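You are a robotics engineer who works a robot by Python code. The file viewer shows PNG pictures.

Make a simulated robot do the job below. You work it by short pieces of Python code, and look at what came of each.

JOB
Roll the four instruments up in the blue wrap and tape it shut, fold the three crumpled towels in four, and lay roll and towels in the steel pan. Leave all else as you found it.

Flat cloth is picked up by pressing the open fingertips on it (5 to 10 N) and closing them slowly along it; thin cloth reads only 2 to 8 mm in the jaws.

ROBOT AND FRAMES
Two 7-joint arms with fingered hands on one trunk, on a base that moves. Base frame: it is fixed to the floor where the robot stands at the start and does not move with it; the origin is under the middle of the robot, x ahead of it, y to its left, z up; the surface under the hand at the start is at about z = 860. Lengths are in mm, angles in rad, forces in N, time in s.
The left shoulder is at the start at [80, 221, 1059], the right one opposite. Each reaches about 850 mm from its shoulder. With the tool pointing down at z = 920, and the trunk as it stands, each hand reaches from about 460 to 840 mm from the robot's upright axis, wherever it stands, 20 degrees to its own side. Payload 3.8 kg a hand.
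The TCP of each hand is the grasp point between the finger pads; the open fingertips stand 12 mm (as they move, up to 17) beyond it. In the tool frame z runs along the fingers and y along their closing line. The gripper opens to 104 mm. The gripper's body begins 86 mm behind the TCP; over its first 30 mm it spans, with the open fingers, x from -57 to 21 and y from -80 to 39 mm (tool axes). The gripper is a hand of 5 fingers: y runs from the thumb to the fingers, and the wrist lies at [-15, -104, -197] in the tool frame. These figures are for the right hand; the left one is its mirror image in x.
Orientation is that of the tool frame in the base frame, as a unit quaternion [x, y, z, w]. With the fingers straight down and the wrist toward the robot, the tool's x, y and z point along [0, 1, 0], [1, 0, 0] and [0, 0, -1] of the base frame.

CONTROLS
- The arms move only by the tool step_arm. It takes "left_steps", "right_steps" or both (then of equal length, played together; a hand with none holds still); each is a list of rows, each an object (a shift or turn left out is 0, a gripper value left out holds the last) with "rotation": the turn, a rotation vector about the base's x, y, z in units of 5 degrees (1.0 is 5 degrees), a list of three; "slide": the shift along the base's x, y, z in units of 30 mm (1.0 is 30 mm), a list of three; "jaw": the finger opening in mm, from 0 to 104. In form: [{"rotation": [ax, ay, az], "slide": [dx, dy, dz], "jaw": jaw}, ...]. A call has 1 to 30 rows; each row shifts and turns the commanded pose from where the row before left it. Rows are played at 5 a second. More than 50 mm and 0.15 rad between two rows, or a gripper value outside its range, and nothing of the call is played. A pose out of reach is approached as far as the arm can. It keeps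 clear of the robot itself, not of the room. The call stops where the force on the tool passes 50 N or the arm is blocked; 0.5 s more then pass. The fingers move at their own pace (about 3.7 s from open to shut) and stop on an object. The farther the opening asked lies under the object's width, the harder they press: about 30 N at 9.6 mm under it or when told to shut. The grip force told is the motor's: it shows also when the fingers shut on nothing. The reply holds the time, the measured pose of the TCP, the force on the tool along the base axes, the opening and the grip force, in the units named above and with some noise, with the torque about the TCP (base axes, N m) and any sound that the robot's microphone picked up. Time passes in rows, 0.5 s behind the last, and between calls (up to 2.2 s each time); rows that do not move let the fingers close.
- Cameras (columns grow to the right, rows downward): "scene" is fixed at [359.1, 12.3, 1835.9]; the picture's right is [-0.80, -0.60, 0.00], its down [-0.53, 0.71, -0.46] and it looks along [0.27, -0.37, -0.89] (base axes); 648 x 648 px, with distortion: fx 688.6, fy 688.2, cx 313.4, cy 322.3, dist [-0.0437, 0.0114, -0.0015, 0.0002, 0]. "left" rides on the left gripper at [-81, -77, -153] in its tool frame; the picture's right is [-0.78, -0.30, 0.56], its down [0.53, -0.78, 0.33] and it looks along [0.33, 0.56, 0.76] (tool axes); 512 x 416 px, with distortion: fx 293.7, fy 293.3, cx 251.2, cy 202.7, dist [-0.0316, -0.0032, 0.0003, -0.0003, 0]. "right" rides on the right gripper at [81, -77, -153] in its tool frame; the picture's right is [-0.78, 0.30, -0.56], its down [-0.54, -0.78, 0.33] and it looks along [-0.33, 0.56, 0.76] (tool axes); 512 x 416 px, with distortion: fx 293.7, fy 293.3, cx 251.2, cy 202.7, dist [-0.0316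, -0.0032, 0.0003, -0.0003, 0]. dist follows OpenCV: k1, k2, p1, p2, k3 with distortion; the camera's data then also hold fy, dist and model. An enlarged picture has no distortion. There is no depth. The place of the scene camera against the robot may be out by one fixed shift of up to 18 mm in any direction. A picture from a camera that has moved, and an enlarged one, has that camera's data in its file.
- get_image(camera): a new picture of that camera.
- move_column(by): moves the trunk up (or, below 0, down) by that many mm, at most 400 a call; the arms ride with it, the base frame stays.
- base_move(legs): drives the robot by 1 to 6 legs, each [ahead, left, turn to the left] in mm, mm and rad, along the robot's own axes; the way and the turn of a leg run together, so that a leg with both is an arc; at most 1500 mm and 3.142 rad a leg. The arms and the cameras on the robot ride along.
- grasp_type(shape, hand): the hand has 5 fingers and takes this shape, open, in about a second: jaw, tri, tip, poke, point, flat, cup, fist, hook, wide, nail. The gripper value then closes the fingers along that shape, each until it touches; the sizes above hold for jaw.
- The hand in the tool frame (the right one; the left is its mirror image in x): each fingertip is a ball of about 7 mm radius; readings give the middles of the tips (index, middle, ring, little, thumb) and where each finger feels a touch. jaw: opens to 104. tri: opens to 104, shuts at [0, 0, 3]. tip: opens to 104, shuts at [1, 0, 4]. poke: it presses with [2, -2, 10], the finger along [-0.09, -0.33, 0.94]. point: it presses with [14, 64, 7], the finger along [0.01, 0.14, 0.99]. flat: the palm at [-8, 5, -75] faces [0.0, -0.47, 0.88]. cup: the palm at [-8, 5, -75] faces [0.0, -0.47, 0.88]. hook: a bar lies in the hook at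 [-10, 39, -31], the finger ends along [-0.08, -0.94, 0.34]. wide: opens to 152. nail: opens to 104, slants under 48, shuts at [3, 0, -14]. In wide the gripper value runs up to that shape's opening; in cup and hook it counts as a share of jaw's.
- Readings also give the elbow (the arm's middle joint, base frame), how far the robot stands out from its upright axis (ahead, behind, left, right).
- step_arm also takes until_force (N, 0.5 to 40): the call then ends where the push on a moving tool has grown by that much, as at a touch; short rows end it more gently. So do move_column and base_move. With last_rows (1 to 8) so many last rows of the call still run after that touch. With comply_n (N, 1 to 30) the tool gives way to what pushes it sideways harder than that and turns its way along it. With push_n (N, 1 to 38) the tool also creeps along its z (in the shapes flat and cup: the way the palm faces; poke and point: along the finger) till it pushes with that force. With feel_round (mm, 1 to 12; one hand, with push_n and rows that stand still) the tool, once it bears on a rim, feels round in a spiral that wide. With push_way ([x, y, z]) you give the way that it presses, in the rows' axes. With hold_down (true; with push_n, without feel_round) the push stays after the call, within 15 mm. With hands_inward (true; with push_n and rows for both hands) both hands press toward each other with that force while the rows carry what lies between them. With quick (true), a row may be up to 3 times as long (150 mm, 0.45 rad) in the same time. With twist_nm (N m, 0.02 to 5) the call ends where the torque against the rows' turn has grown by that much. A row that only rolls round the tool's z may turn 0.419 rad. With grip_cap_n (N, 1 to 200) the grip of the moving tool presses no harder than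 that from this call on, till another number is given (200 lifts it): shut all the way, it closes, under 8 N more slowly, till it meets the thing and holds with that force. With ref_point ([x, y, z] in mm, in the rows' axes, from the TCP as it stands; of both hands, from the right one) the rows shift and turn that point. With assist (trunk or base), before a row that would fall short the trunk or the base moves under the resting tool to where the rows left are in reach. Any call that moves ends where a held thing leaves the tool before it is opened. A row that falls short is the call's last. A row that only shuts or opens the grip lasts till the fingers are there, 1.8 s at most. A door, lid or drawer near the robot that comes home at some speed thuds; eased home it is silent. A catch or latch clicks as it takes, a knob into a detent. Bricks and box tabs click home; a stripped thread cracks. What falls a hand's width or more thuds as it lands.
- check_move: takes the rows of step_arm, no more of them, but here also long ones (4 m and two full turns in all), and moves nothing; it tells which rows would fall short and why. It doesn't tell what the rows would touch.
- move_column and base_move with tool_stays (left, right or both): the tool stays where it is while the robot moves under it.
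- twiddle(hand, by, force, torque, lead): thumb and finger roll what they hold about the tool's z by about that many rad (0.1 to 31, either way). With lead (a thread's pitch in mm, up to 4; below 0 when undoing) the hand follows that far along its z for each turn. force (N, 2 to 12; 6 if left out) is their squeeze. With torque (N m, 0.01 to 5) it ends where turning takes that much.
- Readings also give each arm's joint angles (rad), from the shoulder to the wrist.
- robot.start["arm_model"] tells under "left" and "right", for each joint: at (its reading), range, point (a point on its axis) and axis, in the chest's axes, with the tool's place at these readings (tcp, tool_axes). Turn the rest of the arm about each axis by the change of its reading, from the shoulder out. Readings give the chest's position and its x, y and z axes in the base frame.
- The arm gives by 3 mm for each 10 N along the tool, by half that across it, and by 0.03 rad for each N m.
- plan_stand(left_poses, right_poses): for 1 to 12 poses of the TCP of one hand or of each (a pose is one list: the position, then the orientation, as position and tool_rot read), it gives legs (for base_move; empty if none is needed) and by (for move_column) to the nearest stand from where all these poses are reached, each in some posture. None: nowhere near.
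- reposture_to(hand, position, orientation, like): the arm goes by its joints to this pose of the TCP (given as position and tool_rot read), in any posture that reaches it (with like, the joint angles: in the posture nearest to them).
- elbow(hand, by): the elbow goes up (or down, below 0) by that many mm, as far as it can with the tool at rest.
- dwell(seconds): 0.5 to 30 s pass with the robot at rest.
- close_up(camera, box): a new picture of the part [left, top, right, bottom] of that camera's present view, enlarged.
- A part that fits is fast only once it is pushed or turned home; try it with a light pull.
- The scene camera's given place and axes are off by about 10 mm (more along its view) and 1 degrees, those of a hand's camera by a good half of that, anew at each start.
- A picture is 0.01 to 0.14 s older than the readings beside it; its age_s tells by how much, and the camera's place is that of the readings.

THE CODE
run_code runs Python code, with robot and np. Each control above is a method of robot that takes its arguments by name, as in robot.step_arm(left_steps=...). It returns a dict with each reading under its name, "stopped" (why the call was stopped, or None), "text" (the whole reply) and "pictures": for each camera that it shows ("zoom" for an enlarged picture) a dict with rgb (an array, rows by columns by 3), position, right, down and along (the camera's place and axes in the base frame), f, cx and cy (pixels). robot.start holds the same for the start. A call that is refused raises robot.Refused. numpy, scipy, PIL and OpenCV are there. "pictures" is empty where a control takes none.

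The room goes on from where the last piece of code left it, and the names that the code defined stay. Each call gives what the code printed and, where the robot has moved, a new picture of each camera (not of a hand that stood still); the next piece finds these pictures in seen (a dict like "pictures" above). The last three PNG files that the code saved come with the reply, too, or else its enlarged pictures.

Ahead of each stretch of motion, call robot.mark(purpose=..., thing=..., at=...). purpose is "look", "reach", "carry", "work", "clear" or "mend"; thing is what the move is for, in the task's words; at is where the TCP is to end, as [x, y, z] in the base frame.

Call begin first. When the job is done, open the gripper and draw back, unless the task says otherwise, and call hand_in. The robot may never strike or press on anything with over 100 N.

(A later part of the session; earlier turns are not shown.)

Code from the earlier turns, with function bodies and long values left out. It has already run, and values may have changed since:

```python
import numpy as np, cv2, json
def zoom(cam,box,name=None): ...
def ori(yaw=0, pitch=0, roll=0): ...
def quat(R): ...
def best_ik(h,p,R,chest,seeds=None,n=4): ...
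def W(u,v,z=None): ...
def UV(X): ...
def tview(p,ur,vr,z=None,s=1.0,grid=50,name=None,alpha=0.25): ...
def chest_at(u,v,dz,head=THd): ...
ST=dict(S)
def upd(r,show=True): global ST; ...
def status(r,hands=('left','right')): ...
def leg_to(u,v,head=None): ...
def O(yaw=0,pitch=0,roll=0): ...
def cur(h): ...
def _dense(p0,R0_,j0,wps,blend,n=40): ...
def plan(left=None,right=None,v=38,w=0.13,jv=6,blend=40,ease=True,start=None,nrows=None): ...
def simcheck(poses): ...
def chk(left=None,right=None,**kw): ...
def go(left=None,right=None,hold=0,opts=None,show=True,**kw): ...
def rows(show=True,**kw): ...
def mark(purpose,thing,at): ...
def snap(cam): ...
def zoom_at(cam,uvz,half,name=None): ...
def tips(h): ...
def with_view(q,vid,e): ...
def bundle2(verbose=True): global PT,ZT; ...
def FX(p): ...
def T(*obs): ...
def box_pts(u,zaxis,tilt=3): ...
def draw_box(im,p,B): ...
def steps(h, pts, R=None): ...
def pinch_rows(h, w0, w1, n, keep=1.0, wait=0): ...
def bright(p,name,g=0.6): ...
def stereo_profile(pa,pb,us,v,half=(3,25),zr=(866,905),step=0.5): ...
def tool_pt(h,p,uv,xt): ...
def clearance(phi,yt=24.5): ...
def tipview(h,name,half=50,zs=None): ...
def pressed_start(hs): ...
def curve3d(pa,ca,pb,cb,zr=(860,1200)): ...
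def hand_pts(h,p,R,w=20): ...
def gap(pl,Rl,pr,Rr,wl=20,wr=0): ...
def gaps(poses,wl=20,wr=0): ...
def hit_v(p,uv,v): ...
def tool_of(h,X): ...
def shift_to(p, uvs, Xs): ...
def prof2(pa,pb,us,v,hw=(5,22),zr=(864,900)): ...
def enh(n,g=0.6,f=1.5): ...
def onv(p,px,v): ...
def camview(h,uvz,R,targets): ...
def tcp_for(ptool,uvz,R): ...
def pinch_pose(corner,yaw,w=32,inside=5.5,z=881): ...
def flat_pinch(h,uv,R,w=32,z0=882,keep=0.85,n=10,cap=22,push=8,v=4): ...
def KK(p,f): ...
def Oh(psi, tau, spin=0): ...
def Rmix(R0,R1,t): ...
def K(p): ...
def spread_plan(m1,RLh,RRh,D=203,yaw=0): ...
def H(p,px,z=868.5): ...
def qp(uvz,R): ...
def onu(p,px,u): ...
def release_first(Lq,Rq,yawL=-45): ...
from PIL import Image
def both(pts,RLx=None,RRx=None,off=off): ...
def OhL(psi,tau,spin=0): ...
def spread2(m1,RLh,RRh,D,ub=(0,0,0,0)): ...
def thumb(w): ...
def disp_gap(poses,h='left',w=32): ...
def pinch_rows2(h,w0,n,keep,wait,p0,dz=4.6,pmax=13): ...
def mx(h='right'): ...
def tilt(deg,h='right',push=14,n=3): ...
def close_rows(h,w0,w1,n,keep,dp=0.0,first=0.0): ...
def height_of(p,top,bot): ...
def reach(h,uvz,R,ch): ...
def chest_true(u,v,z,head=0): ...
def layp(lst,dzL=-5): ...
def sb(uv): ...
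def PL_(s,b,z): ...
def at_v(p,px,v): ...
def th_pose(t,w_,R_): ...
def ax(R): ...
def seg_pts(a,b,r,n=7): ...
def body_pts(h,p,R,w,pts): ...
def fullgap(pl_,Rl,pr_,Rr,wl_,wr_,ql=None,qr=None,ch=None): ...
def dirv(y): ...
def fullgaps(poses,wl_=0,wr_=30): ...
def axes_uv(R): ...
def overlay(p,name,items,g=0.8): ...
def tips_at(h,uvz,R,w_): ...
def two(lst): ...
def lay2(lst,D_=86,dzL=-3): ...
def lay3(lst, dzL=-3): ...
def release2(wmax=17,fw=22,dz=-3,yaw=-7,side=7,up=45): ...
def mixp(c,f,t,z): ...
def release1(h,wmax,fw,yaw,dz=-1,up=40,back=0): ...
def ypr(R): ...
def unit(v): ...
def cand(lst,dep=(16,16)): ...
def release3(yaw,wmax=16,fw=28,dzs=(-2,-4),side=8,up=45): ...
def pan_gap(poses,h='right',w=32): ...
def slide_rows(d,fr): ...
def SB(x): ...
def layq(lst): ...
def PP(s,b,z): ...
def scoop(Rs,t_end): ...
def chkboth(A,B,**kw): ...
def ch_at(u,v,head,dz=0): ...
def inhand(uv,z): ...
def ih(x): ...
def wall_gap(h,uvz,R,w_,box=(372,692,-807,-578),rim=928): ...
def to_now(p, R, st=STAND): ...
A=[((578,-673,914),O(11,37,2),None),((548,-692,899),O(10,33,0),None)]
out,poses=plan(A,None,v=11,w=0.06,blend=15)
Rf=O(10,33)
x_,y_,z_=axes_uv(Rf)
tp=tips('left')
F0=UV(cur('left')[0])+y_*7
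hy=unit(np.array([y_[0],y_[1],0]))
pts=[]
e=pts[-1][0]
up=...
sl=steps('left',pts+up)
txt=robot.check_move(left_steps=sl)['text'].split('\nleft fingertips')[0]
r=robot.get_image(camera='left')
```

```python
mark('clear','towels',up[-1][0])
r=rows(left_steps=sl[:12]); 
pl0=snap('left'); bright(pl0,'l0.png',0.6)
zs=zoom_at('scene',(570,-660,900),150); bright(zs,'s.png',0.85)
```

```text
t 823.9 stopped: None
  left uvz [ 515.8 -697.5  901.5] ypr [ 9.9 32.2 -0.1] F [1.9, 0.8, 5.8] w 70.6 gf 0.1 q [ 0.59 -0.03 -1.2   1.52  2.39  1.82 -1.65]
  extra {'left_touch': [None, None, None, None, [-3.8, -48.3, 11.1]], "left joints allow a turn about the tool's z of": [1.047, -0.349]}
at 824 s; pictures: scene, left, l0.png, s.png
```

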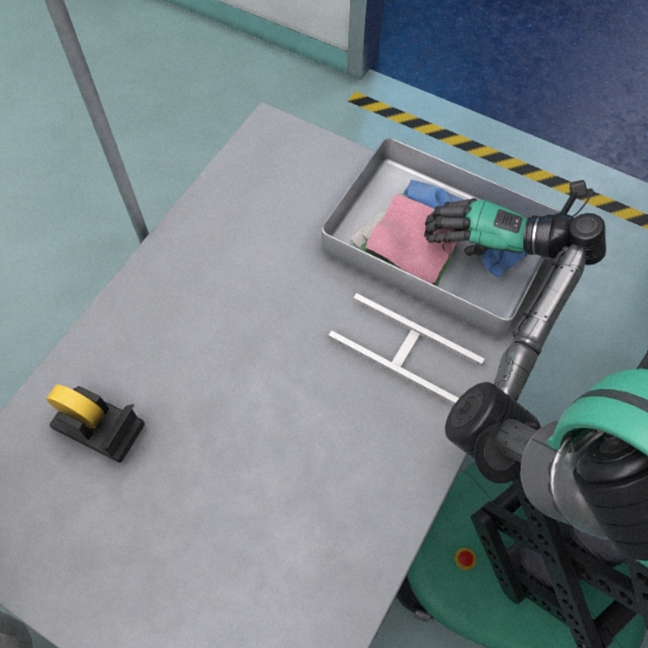

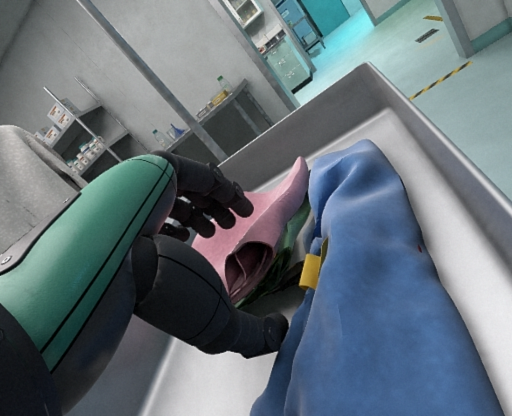

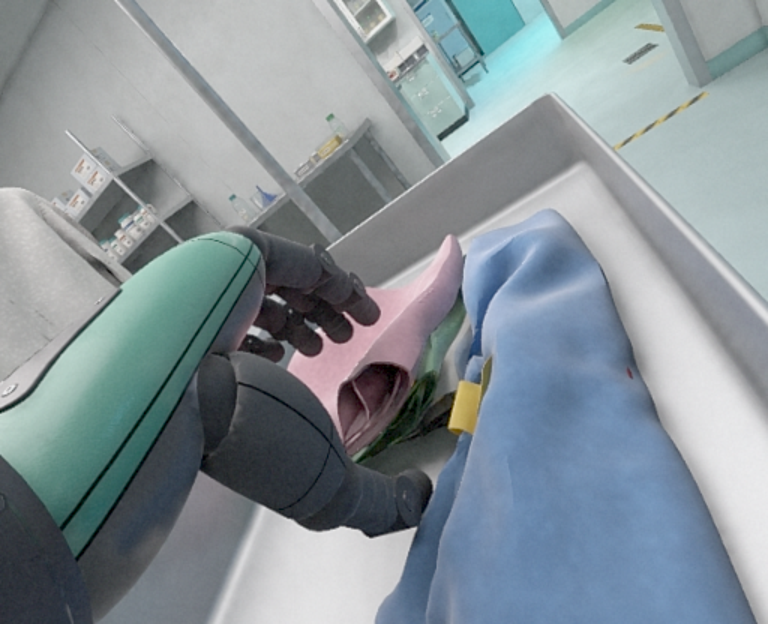

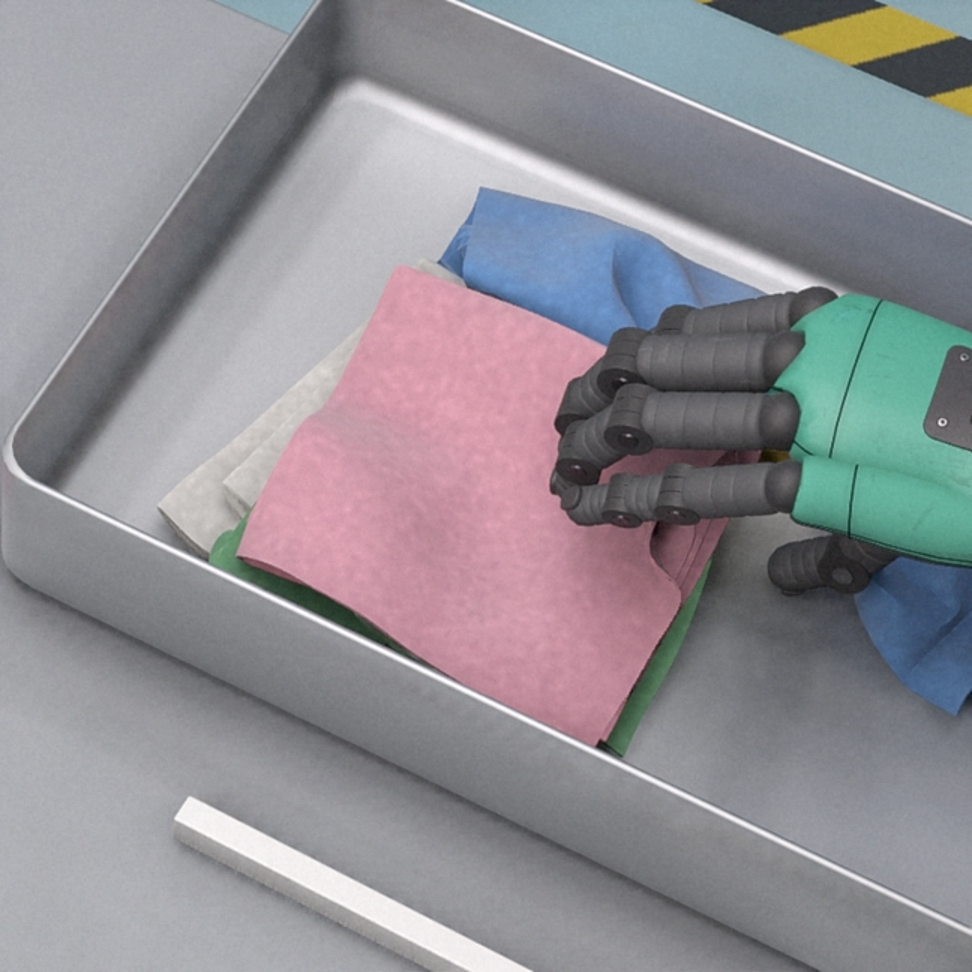

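```python
r=rows(left_steps=steps('left',up))
pl1=snap('left'); z1=zoom_at('left',(560,-680,885),100); bright(z1,'l.png',0.6)
zs=zoom_at('scene',(560,-680,900),170); bright(zs,'s.png',0.85)
```

```text
t 825.7 stopped: None
  left uvz [ 505.9 -697.5  987. ] ypr [10.1 24.9 -0.1] F [0.2, 0.6, -0.5] w 67.5 gf 0.1 q [ 0.73 -0.05 -1.13  1.71  2.57  2.02 -1.82]
  extra {"left joints allow a turn about the tool's z of": [1.047, -0.175]}
at 826 s; pictures: scene, left, l.png, s.png
```

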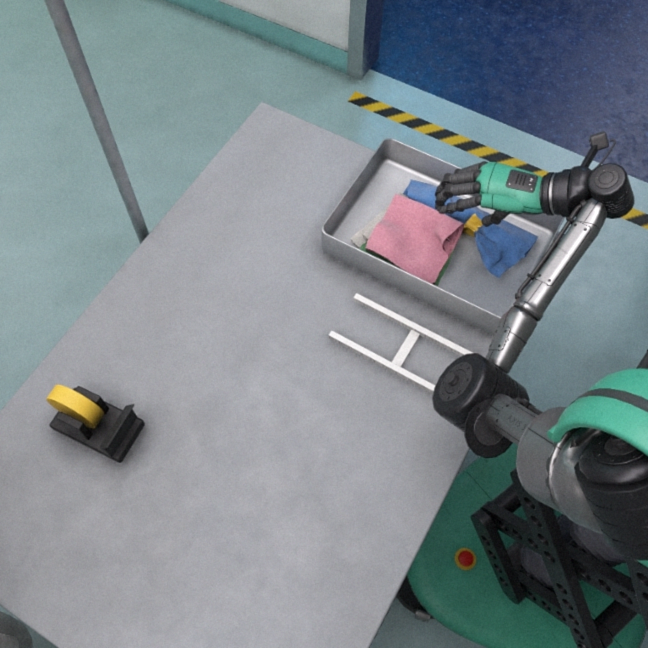

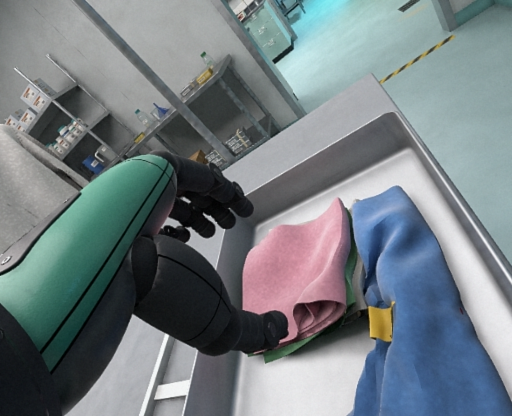

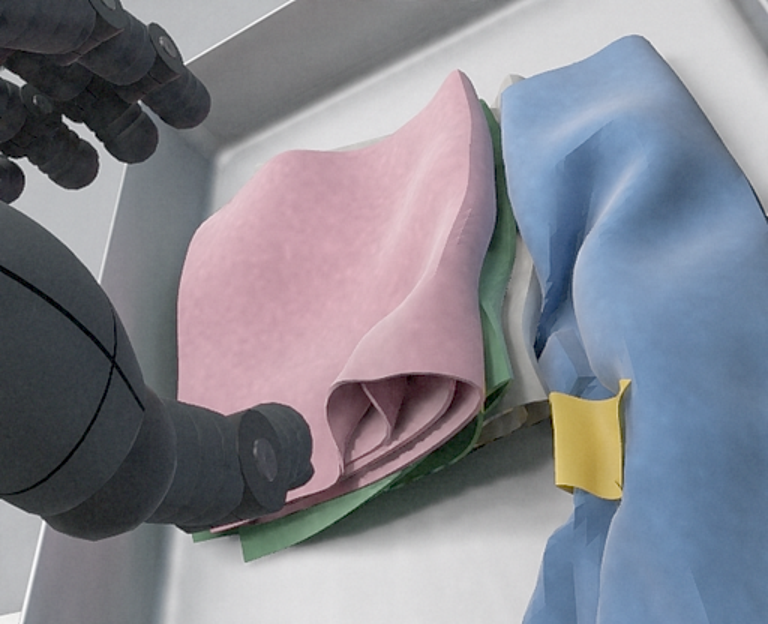

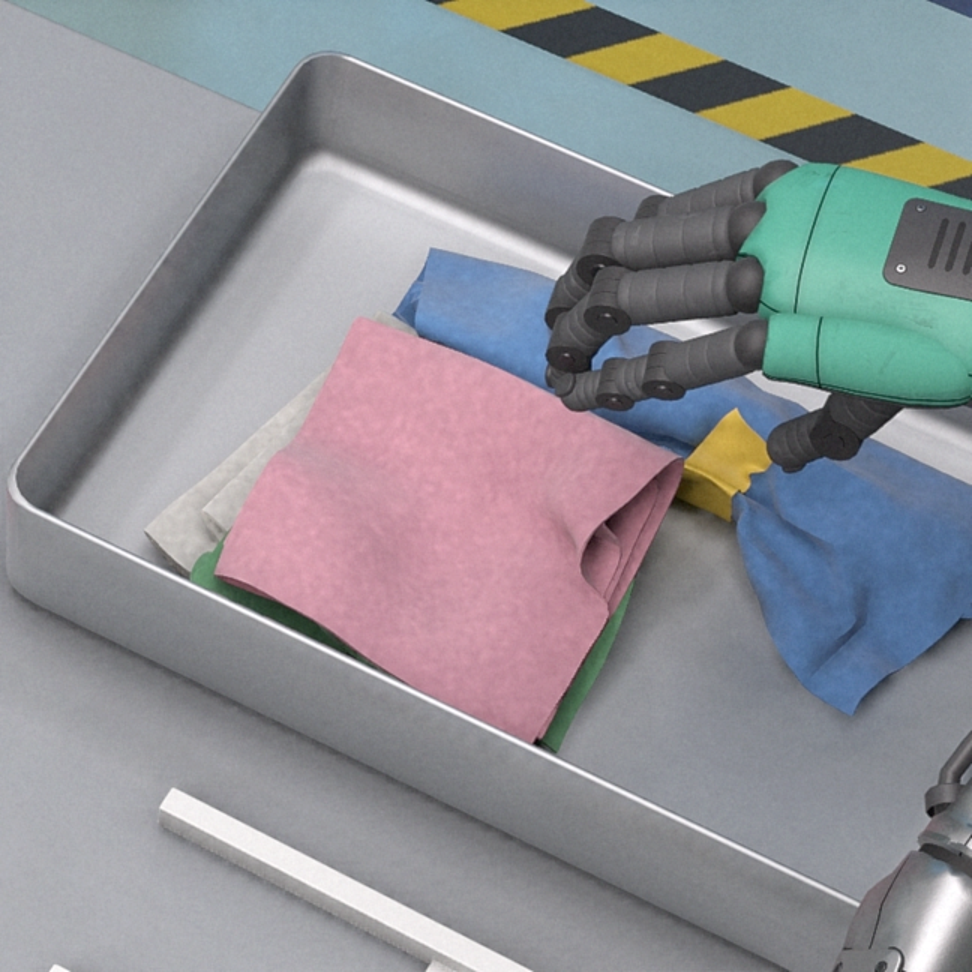

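```python
z1=zoom_at('left',(525,-665,878),55); bright(z1,'l.png',0.4)
z2=zoom_at('scene',(600,-620,885),75); bright(z2,'s.png',0.7)
tview(zs,(400,710),(-830,-560),z=890,s=2.8,grid=20,name='a.png',alpha=0.15)
print('pink loop top',T((zs,K((600,525))),(z1 if False else pl1,(305,303))))
```

```text
pink loop top (array([ 519.1, -684.7,  904. ]), array([2.1, 2.1]))
at 826 s; pictures: l.png, s.png, a.png
```

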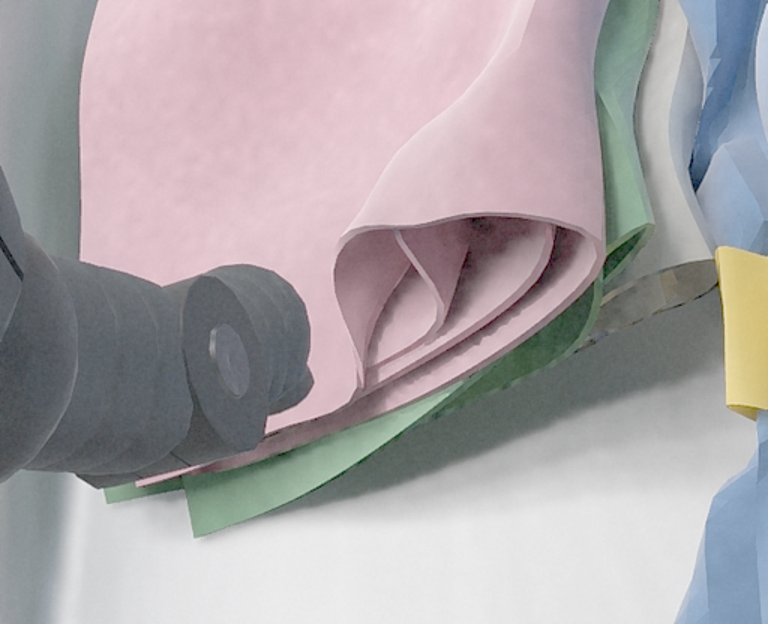

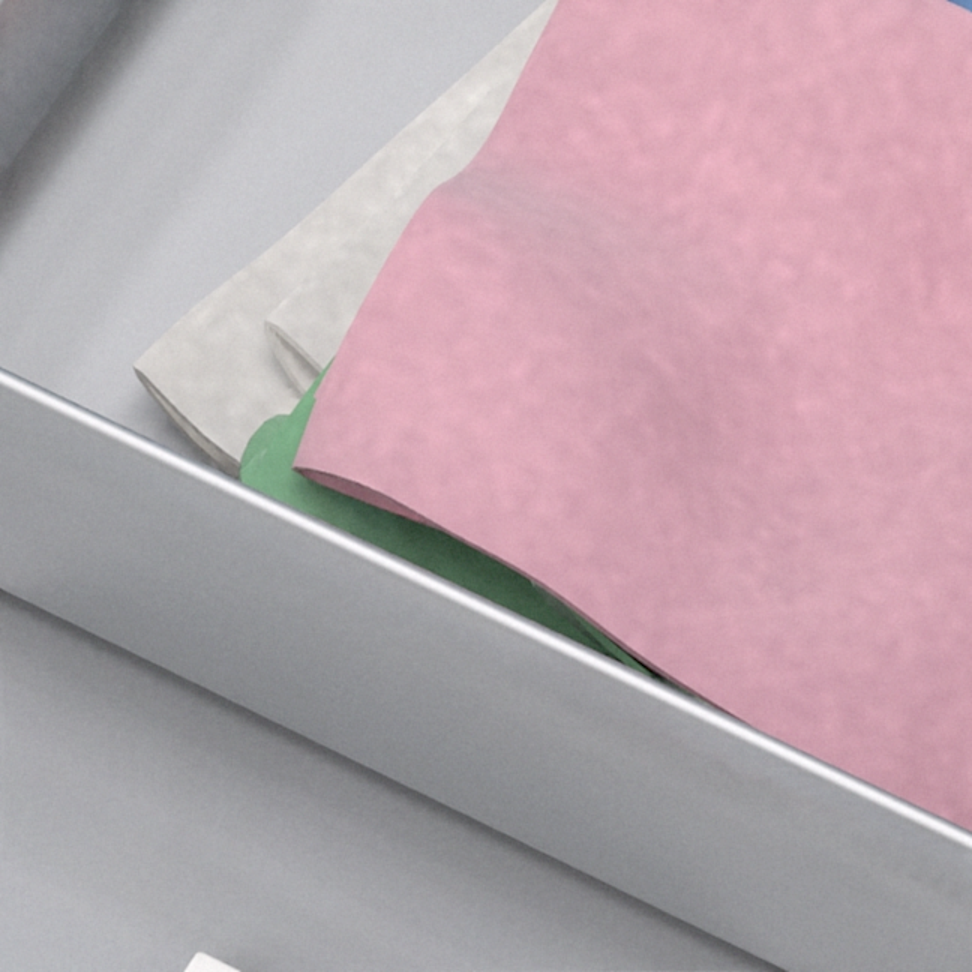

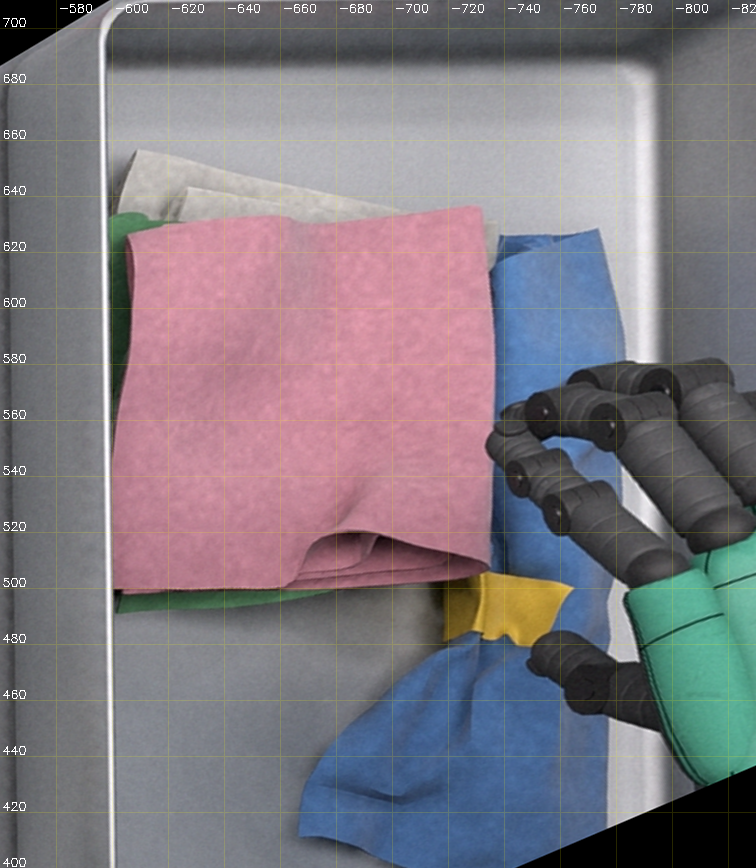

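```python
z1=zoom_at('left',(492,-738,880),32); bright(z1,'l.png',0.6)
z2=zoom_at('scene',(492,-738,880),50); bright(z2,'s.png',0.7)
Image.fromarray(cv2.resize((255*(pl0['rgb'][225:325,265:365]/255.)**0.55).astype(np.uint8),None,fx=7,fy=7,interpolation=cv2.INTER_CUBIC)).save('a.png')
```

```text
at 826 s; pictures: l.png, s.png, a.png
```

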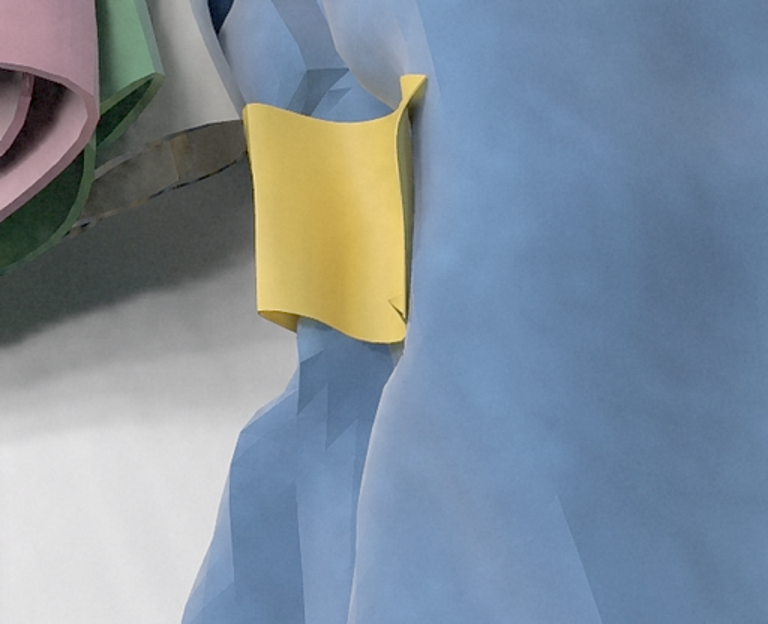

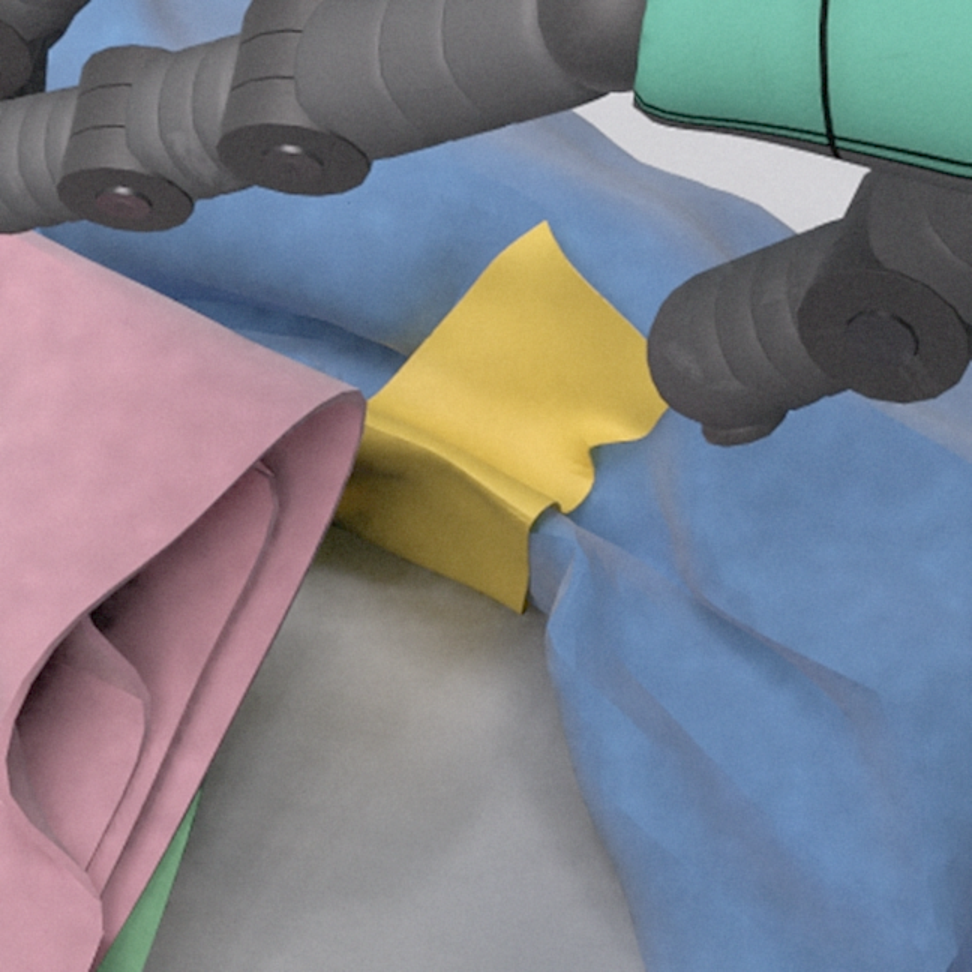

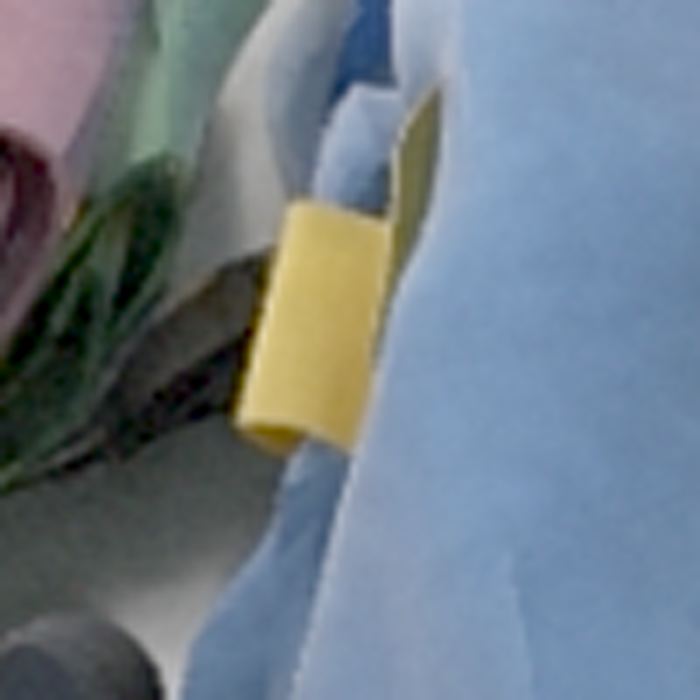

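```python
print('tab far corner',T((z2,K((545,222))),(z1,K((420,75)))))
print('ridge near',T((z2,K((543,507))),(z1,K((258,312)))))
print('valley near',T((z2,K((590,480))),(z1,K((400,342)))))
print('notch',T((z2,K((592,448))),(z1,K((392,300)))))
for z in (884,890): print(z,'tab near corner',H(z2,K((668,408)),z),'centre',H(z2,K((560,350)),z))
print('back bottom',H(z2,K((525,612)),868))
print(tips('left'))
for yw,pt in [(5,30),(-5,30),(-15,30),(-15,36)]:
    R_=O(yw,pt); tt=np.array([492,-752,890.]); p=th_pose(tt,67,R_)[0]
    out,poses=plan([(p+[0,0,35],R_,None),(p-[0,0,6],R_,None)],None,v=20,w=0.09)
    print(yw,pt,p.round(),tips_at('left',p,R_,67)[:3].round().tolist(),wall_gap('left',p-[0,0,6],R_,67,box=(366,698,-807,-584)),robot.check_move(**out)['text'].split('\nleft fingertips')[0][:120])
```

```text
tab far corner (array([ 499.5, -754.5,  904.4]), array([2.1, 2.1]))
ridge near (array([ 485.6, -729.7,  893.3]), array([1.7, 1.7]))
valley near (array([ 483.7, -740.9,  885.7]), array([1.5, 1.5]))
notch (array([ 485.4, -742.1,  889.6]), array([2.2, 2.2]))
884 tab near corner [ 479.4 -753.9] centre [ 492.2 -754.9]
890 tab near corner [ 478.7 -749.3] centre [ 491.4 -750.3]
back bottom [ 483.2 -734.6]
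[[ 545.3 -696.7 1000.6]
 [ 541.3 -679.9 1000. ]
 [ 537.2 -663.6 1004.4]
 [ 530.1 -650.2 1014.9]
 [ 470.7 -704.6  966.9]]
5 30 [ 525. -749.  913.] [[563.0, -752.0, 930.0], [561.0, -735.0, 930.0], [559.0, -719.0, 934.0]] [37, 125, 34, 110] every row is in reach
-5 30 [ 525. -755.  913.] [[561.0, -764.0, 930.0], [563.0, -747.0, 930.0], [563.0, -731.0, 934.0]] [38, 122, 34, 114] every row is in reach
-15 30 [ 524. -761.  913.] [[558.0, -776.0, 930.0], [563.0, -760.0, 930.0], [566.0, -744.0, 934.0]] [39, 117, 22, 98] every row is in reach
-15 36 [ 522. -760.  916.] [[554.0, -775.0, 937.0], [559.0, -758.0, 937.0], [561.0, -743.0, 941.0]] [25, 123, 24, 84] every row is in reach
at 826 s; pictures: scene
```

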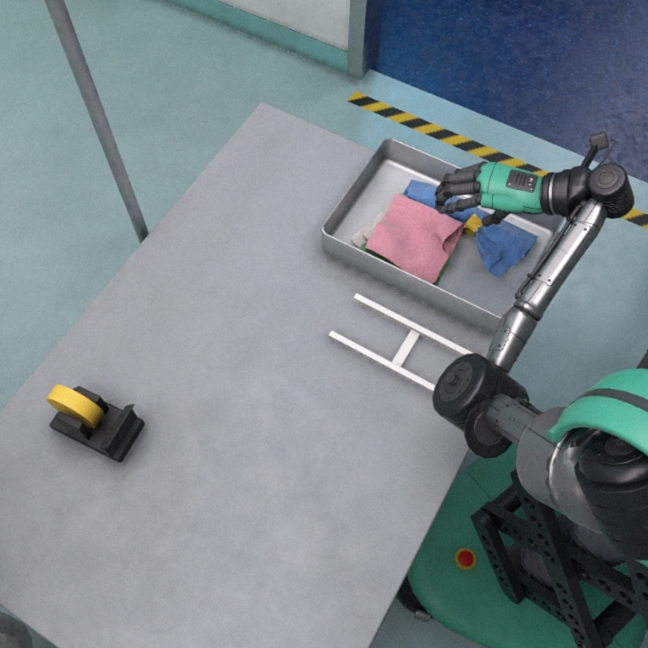

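```python
RT=O(0,30)
pa=th_pose(np.array([488,-735,935.]),67,RT)[0]; pb=th_pose(np.array([490,-745,910.]),67,RT)[0]; pc_=th_pose(np.array([490,-755,880.]),67,RT)[0]
mark('work','tape',pc_)
r=go([(pa,RT,None),(pb,RT,None)],None,v=16,w=0.08,blend=15)
d=(W(*pc_)-W(*pb))/8
r=rows(left_steps=[{'slide':[float(x) for x in d/30]}]*8,until_force=4.5); print(r.get('left_touch'),tips('left')[4])
z1=zoom_at('left',(492,-745,885),45); bright(z1,'l.png',0.6)
z2=zoom_at('scene',(492,-738,880),70); bright(z2,'s.png',0.7)
```

```text
t 827.3 stopped: None
  left uvz [ 524.  -744.7  932.5] ypr [-0.1 30.3  0.1] F [0.5, 0.6, -0.6] w 67.5 gf 0.1 q [ 0.75 -0.04 -1.26  1.52  2.6   1.75 -1.7 ]
  extra {"left joints allow a turn about the tool's z of": [0.873, -0.524]}
t 829.2 stopped: stopped in row 7 (left hand): the force on the tool changed by as much as was asked; the commanded pose now lies on the row's line, as far along as the tool got
  left uvz [ 523.7 -750.9  914.8] ypr [-0.1 30.2  0. ] F [0.5, 1.0, 2.0] w 69.8 gf 0.1 q [ 0.83 -0.03 -1.36  1.45  2.71  1.75 -1.58]
  extra {"left joints allow a turn about the tool's z of": [0.873, -0.524], 'stopped in row 7 (left hand)': "the force on the tool changed by as much as was asked; the commanded pose now lies on the row's line, as far along as the tool got"}
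None [ 490.1 -750.3  891. ]
at 829 s; pictures: scene, left, l.png, s.png
```

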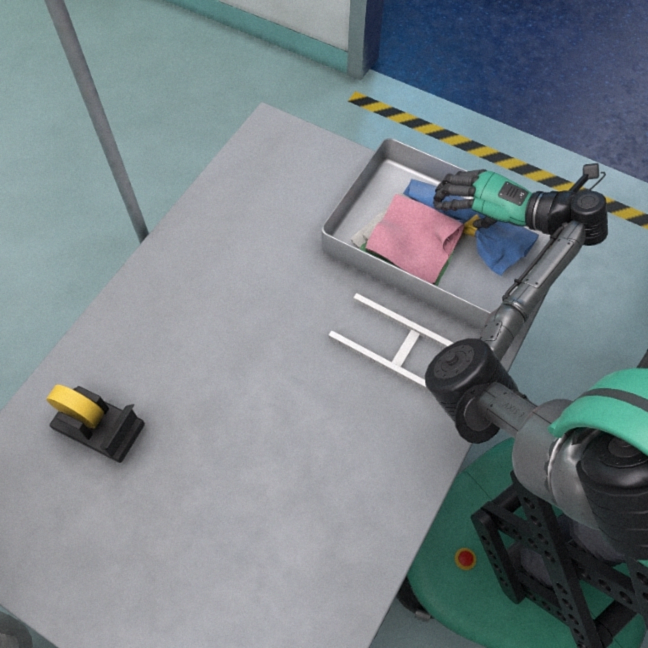

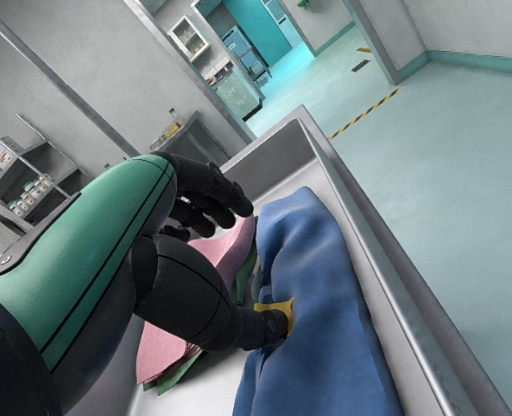

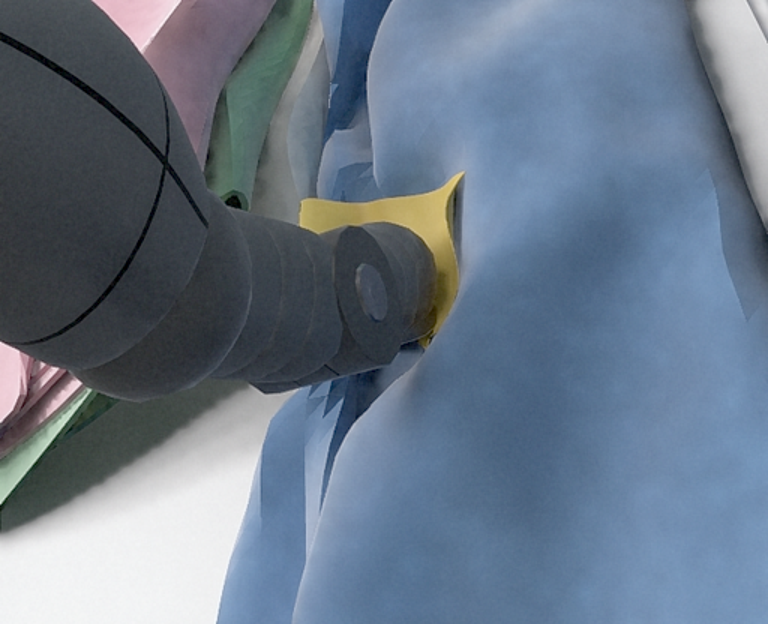

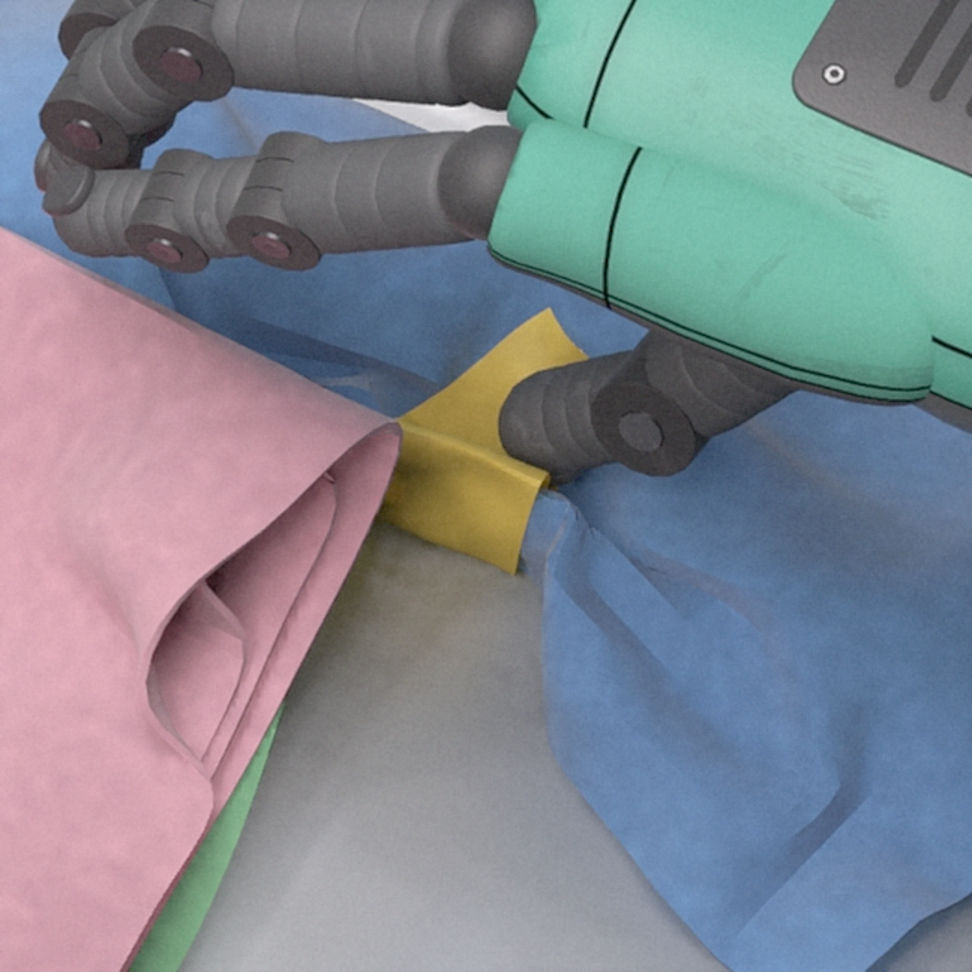

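```python
p0=UV(cur('left')[0])
pts=[(p0+d,None,RT) for d in [(0,-3,0.5),(0,-7,2.5),(0,-10,6),(0,-12,13),(0,-11,26),(0,-6,45)]]
st={'left':(W(*pts[-1][0]),RT)}
A=[((525,-715,1010),O(-8,24),None),((520,-600,1070),O(-35,10),None),((500,-500,1090),O(-50,0),None)]
out,poses=plan(A,None,v=28,w=0.1,blend=35,start=st)
sl=steps('left',pts)+out['left_steps']
txt=robot.check_move(left_steps=sl)['text'].split('\nleft fingertips')[0]; print(len(sl),txt[:300])
if 'every row' in txt:
    mark('work','tape',pts[3][0])
    r=rows(left_steps=sl[:6])
    z1=zoom_at('left',(492,-745,885),45); bright(z1,'l.png',0.6)
    z2=zoom_at('scene',(492,-738,880),70); bright(z2,'s.png',0.7)
```

```text
19 left hand would fall short: row 14, 15, 16, 17, 18, 19 (row 14: joint 5, 7 at its end (1 is at the shoulder); short by 10.0 mm and 0.052 rad; another posture of the arm reaches the last pose; with assist the robot looks for a place from which the rows are in reach)
at 829 s; pictures: scene
```

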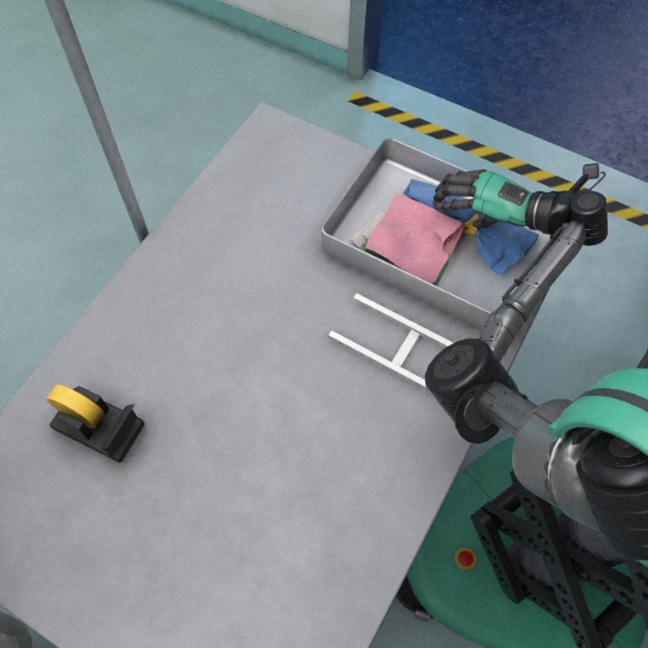

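```python
mark('work','tape',pts[3][0])
r=rows(left_steps=sl[:6])
z1=zoom_at('left',(492,-745,885),45); bright(z1,'l.png',0.6)
z2=zoom_at('scene',(492,-738,880),70); bright(z2,'s.png',0.7)
for nm,A in [('a',[((535,-715,1010),O(-8,32),None),((575,-600,1070),O(-22,42),None),((610,-470,1090),O(-25,48),None)]),
             ('b',[((535,-715,1010),O(-5,32),None),((580,-580,1065),O(-5,42),None),((620,-420,1080),O(-5,45),None)]),
             ('c',[((535,-720,1010),O(-15,34),None),((560,-640,1060),O(-45,45),None),((570,-520,1080),O(-70,48),None)])]:
    out,poses=plan(A,None,v=28,w=0.1,blend=35)
    print(nm,len(out['left_steps']),robot.check_move(**out)['text'].split('\nleft fingertips')[0][:200])
```

```text
t 830.9 stopped: None
  left uvz [ 523.5 -756.6  958.3] ypr [-0.1 30.2  0. ] F [0.4, 0.5, -1.1] w 68.6 gf 0.1 q [ 0.93 -0.04 -1.37  1.51  2.8   1.83 -1.62]
  extra {"left joints allow a turn about the tool's z of": [0.873, -0.524]}
a 14 left hand would fall short: row 12 (row 12: joint 5 at its end (1 is at the shoulder); short by 21.0 mm and 0.017 rad; another posture of the arm reaches the last pose; with assist the robot looks for
b 15 every row is in reach
c 14 left hand would fall short: row 8, 9, 10, 11, 12, 13 (row 8: joint 5 at its end (1 is at the shoulder); short by 11.0 mm and 0.07 rad; another posture of the arm reaches the last pose; with assist the
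at 831 s; pictures: scene, left, l.png, s.png
```

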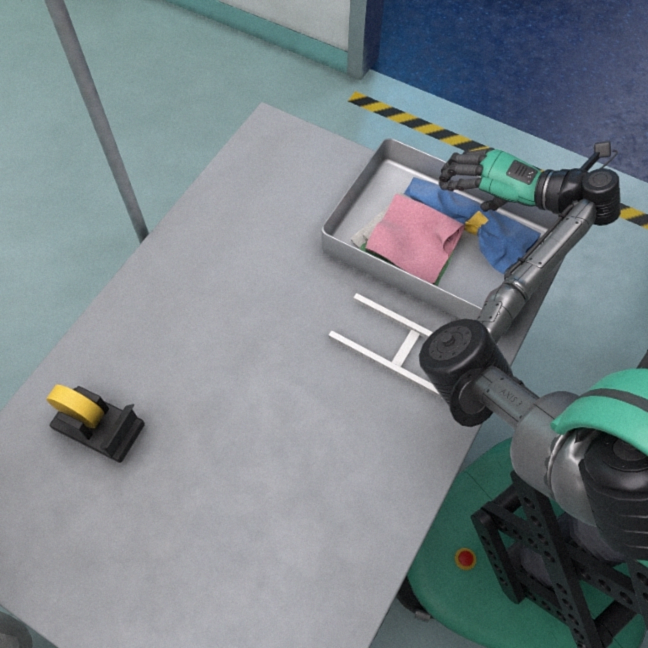

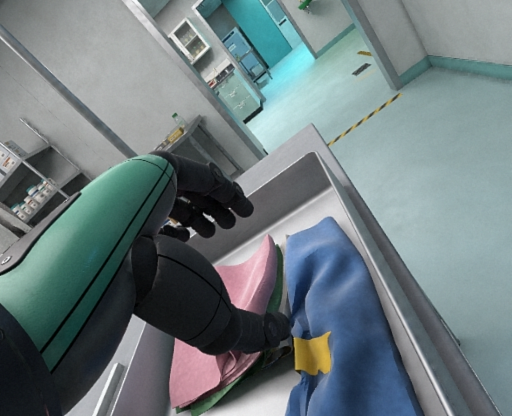

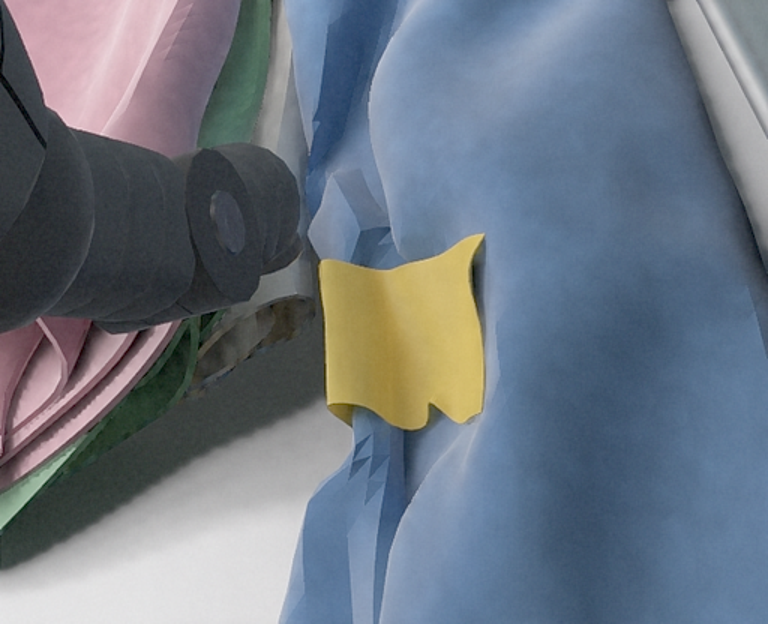

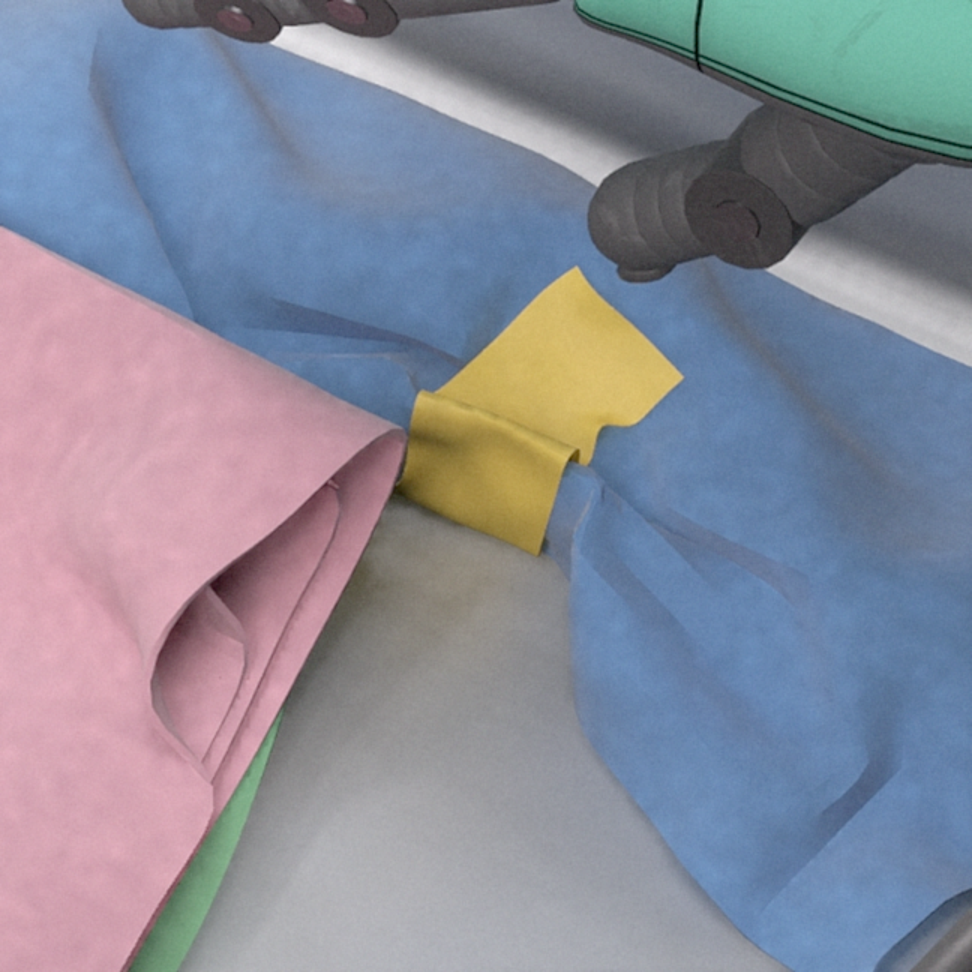

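```python
A=[((535,-715,1010),O(-5,32),None),((580,-580,1065),O(-5,42),None),((620,-420,1080),O(-5,45),None)]
out,poses=plan(A,None,v=28,w=0.1,blend=35)
mark('clear','towels',A[-1][0])
r=rows(**out); print(UV(np.array(ST['left_elbow'])))
ps=snap('scene'); zs=zoom('scene',[310,110,590,390]); bright(zs,'s.png',0.85)
a=robot.start['pictures']['scene']['rgb'].astype(float); b=ps['rgb'].astype(float)
Image.fromarray(cv2.resize(((a+b)/2).astype(np.uint8),None,fx=1.5,fy=1.5)).save('mix.png')
z2=zoom_at('scene',(430,-745,880),75); bright(z2,'n.png',0.7)
```

```text
t 835.1 stopped: None
  left uvz [ 620.5 -419.2 1079.9] ypr [-5.  44.5 -0.2] F [0.4, 0.7, -1.0] w 68.6 gf 0.1 q [ 0.12  1.07 -0.36  2.51  2.84  1.31 -1.85]
  extra {"left joints allow a turn about the tool's z of": [0.0, -1.745]}
[ 314.65614628  -75.53224216 1086.        ]
at 835 s; pictures: scene, left, s.png, mix.png, n.png
```

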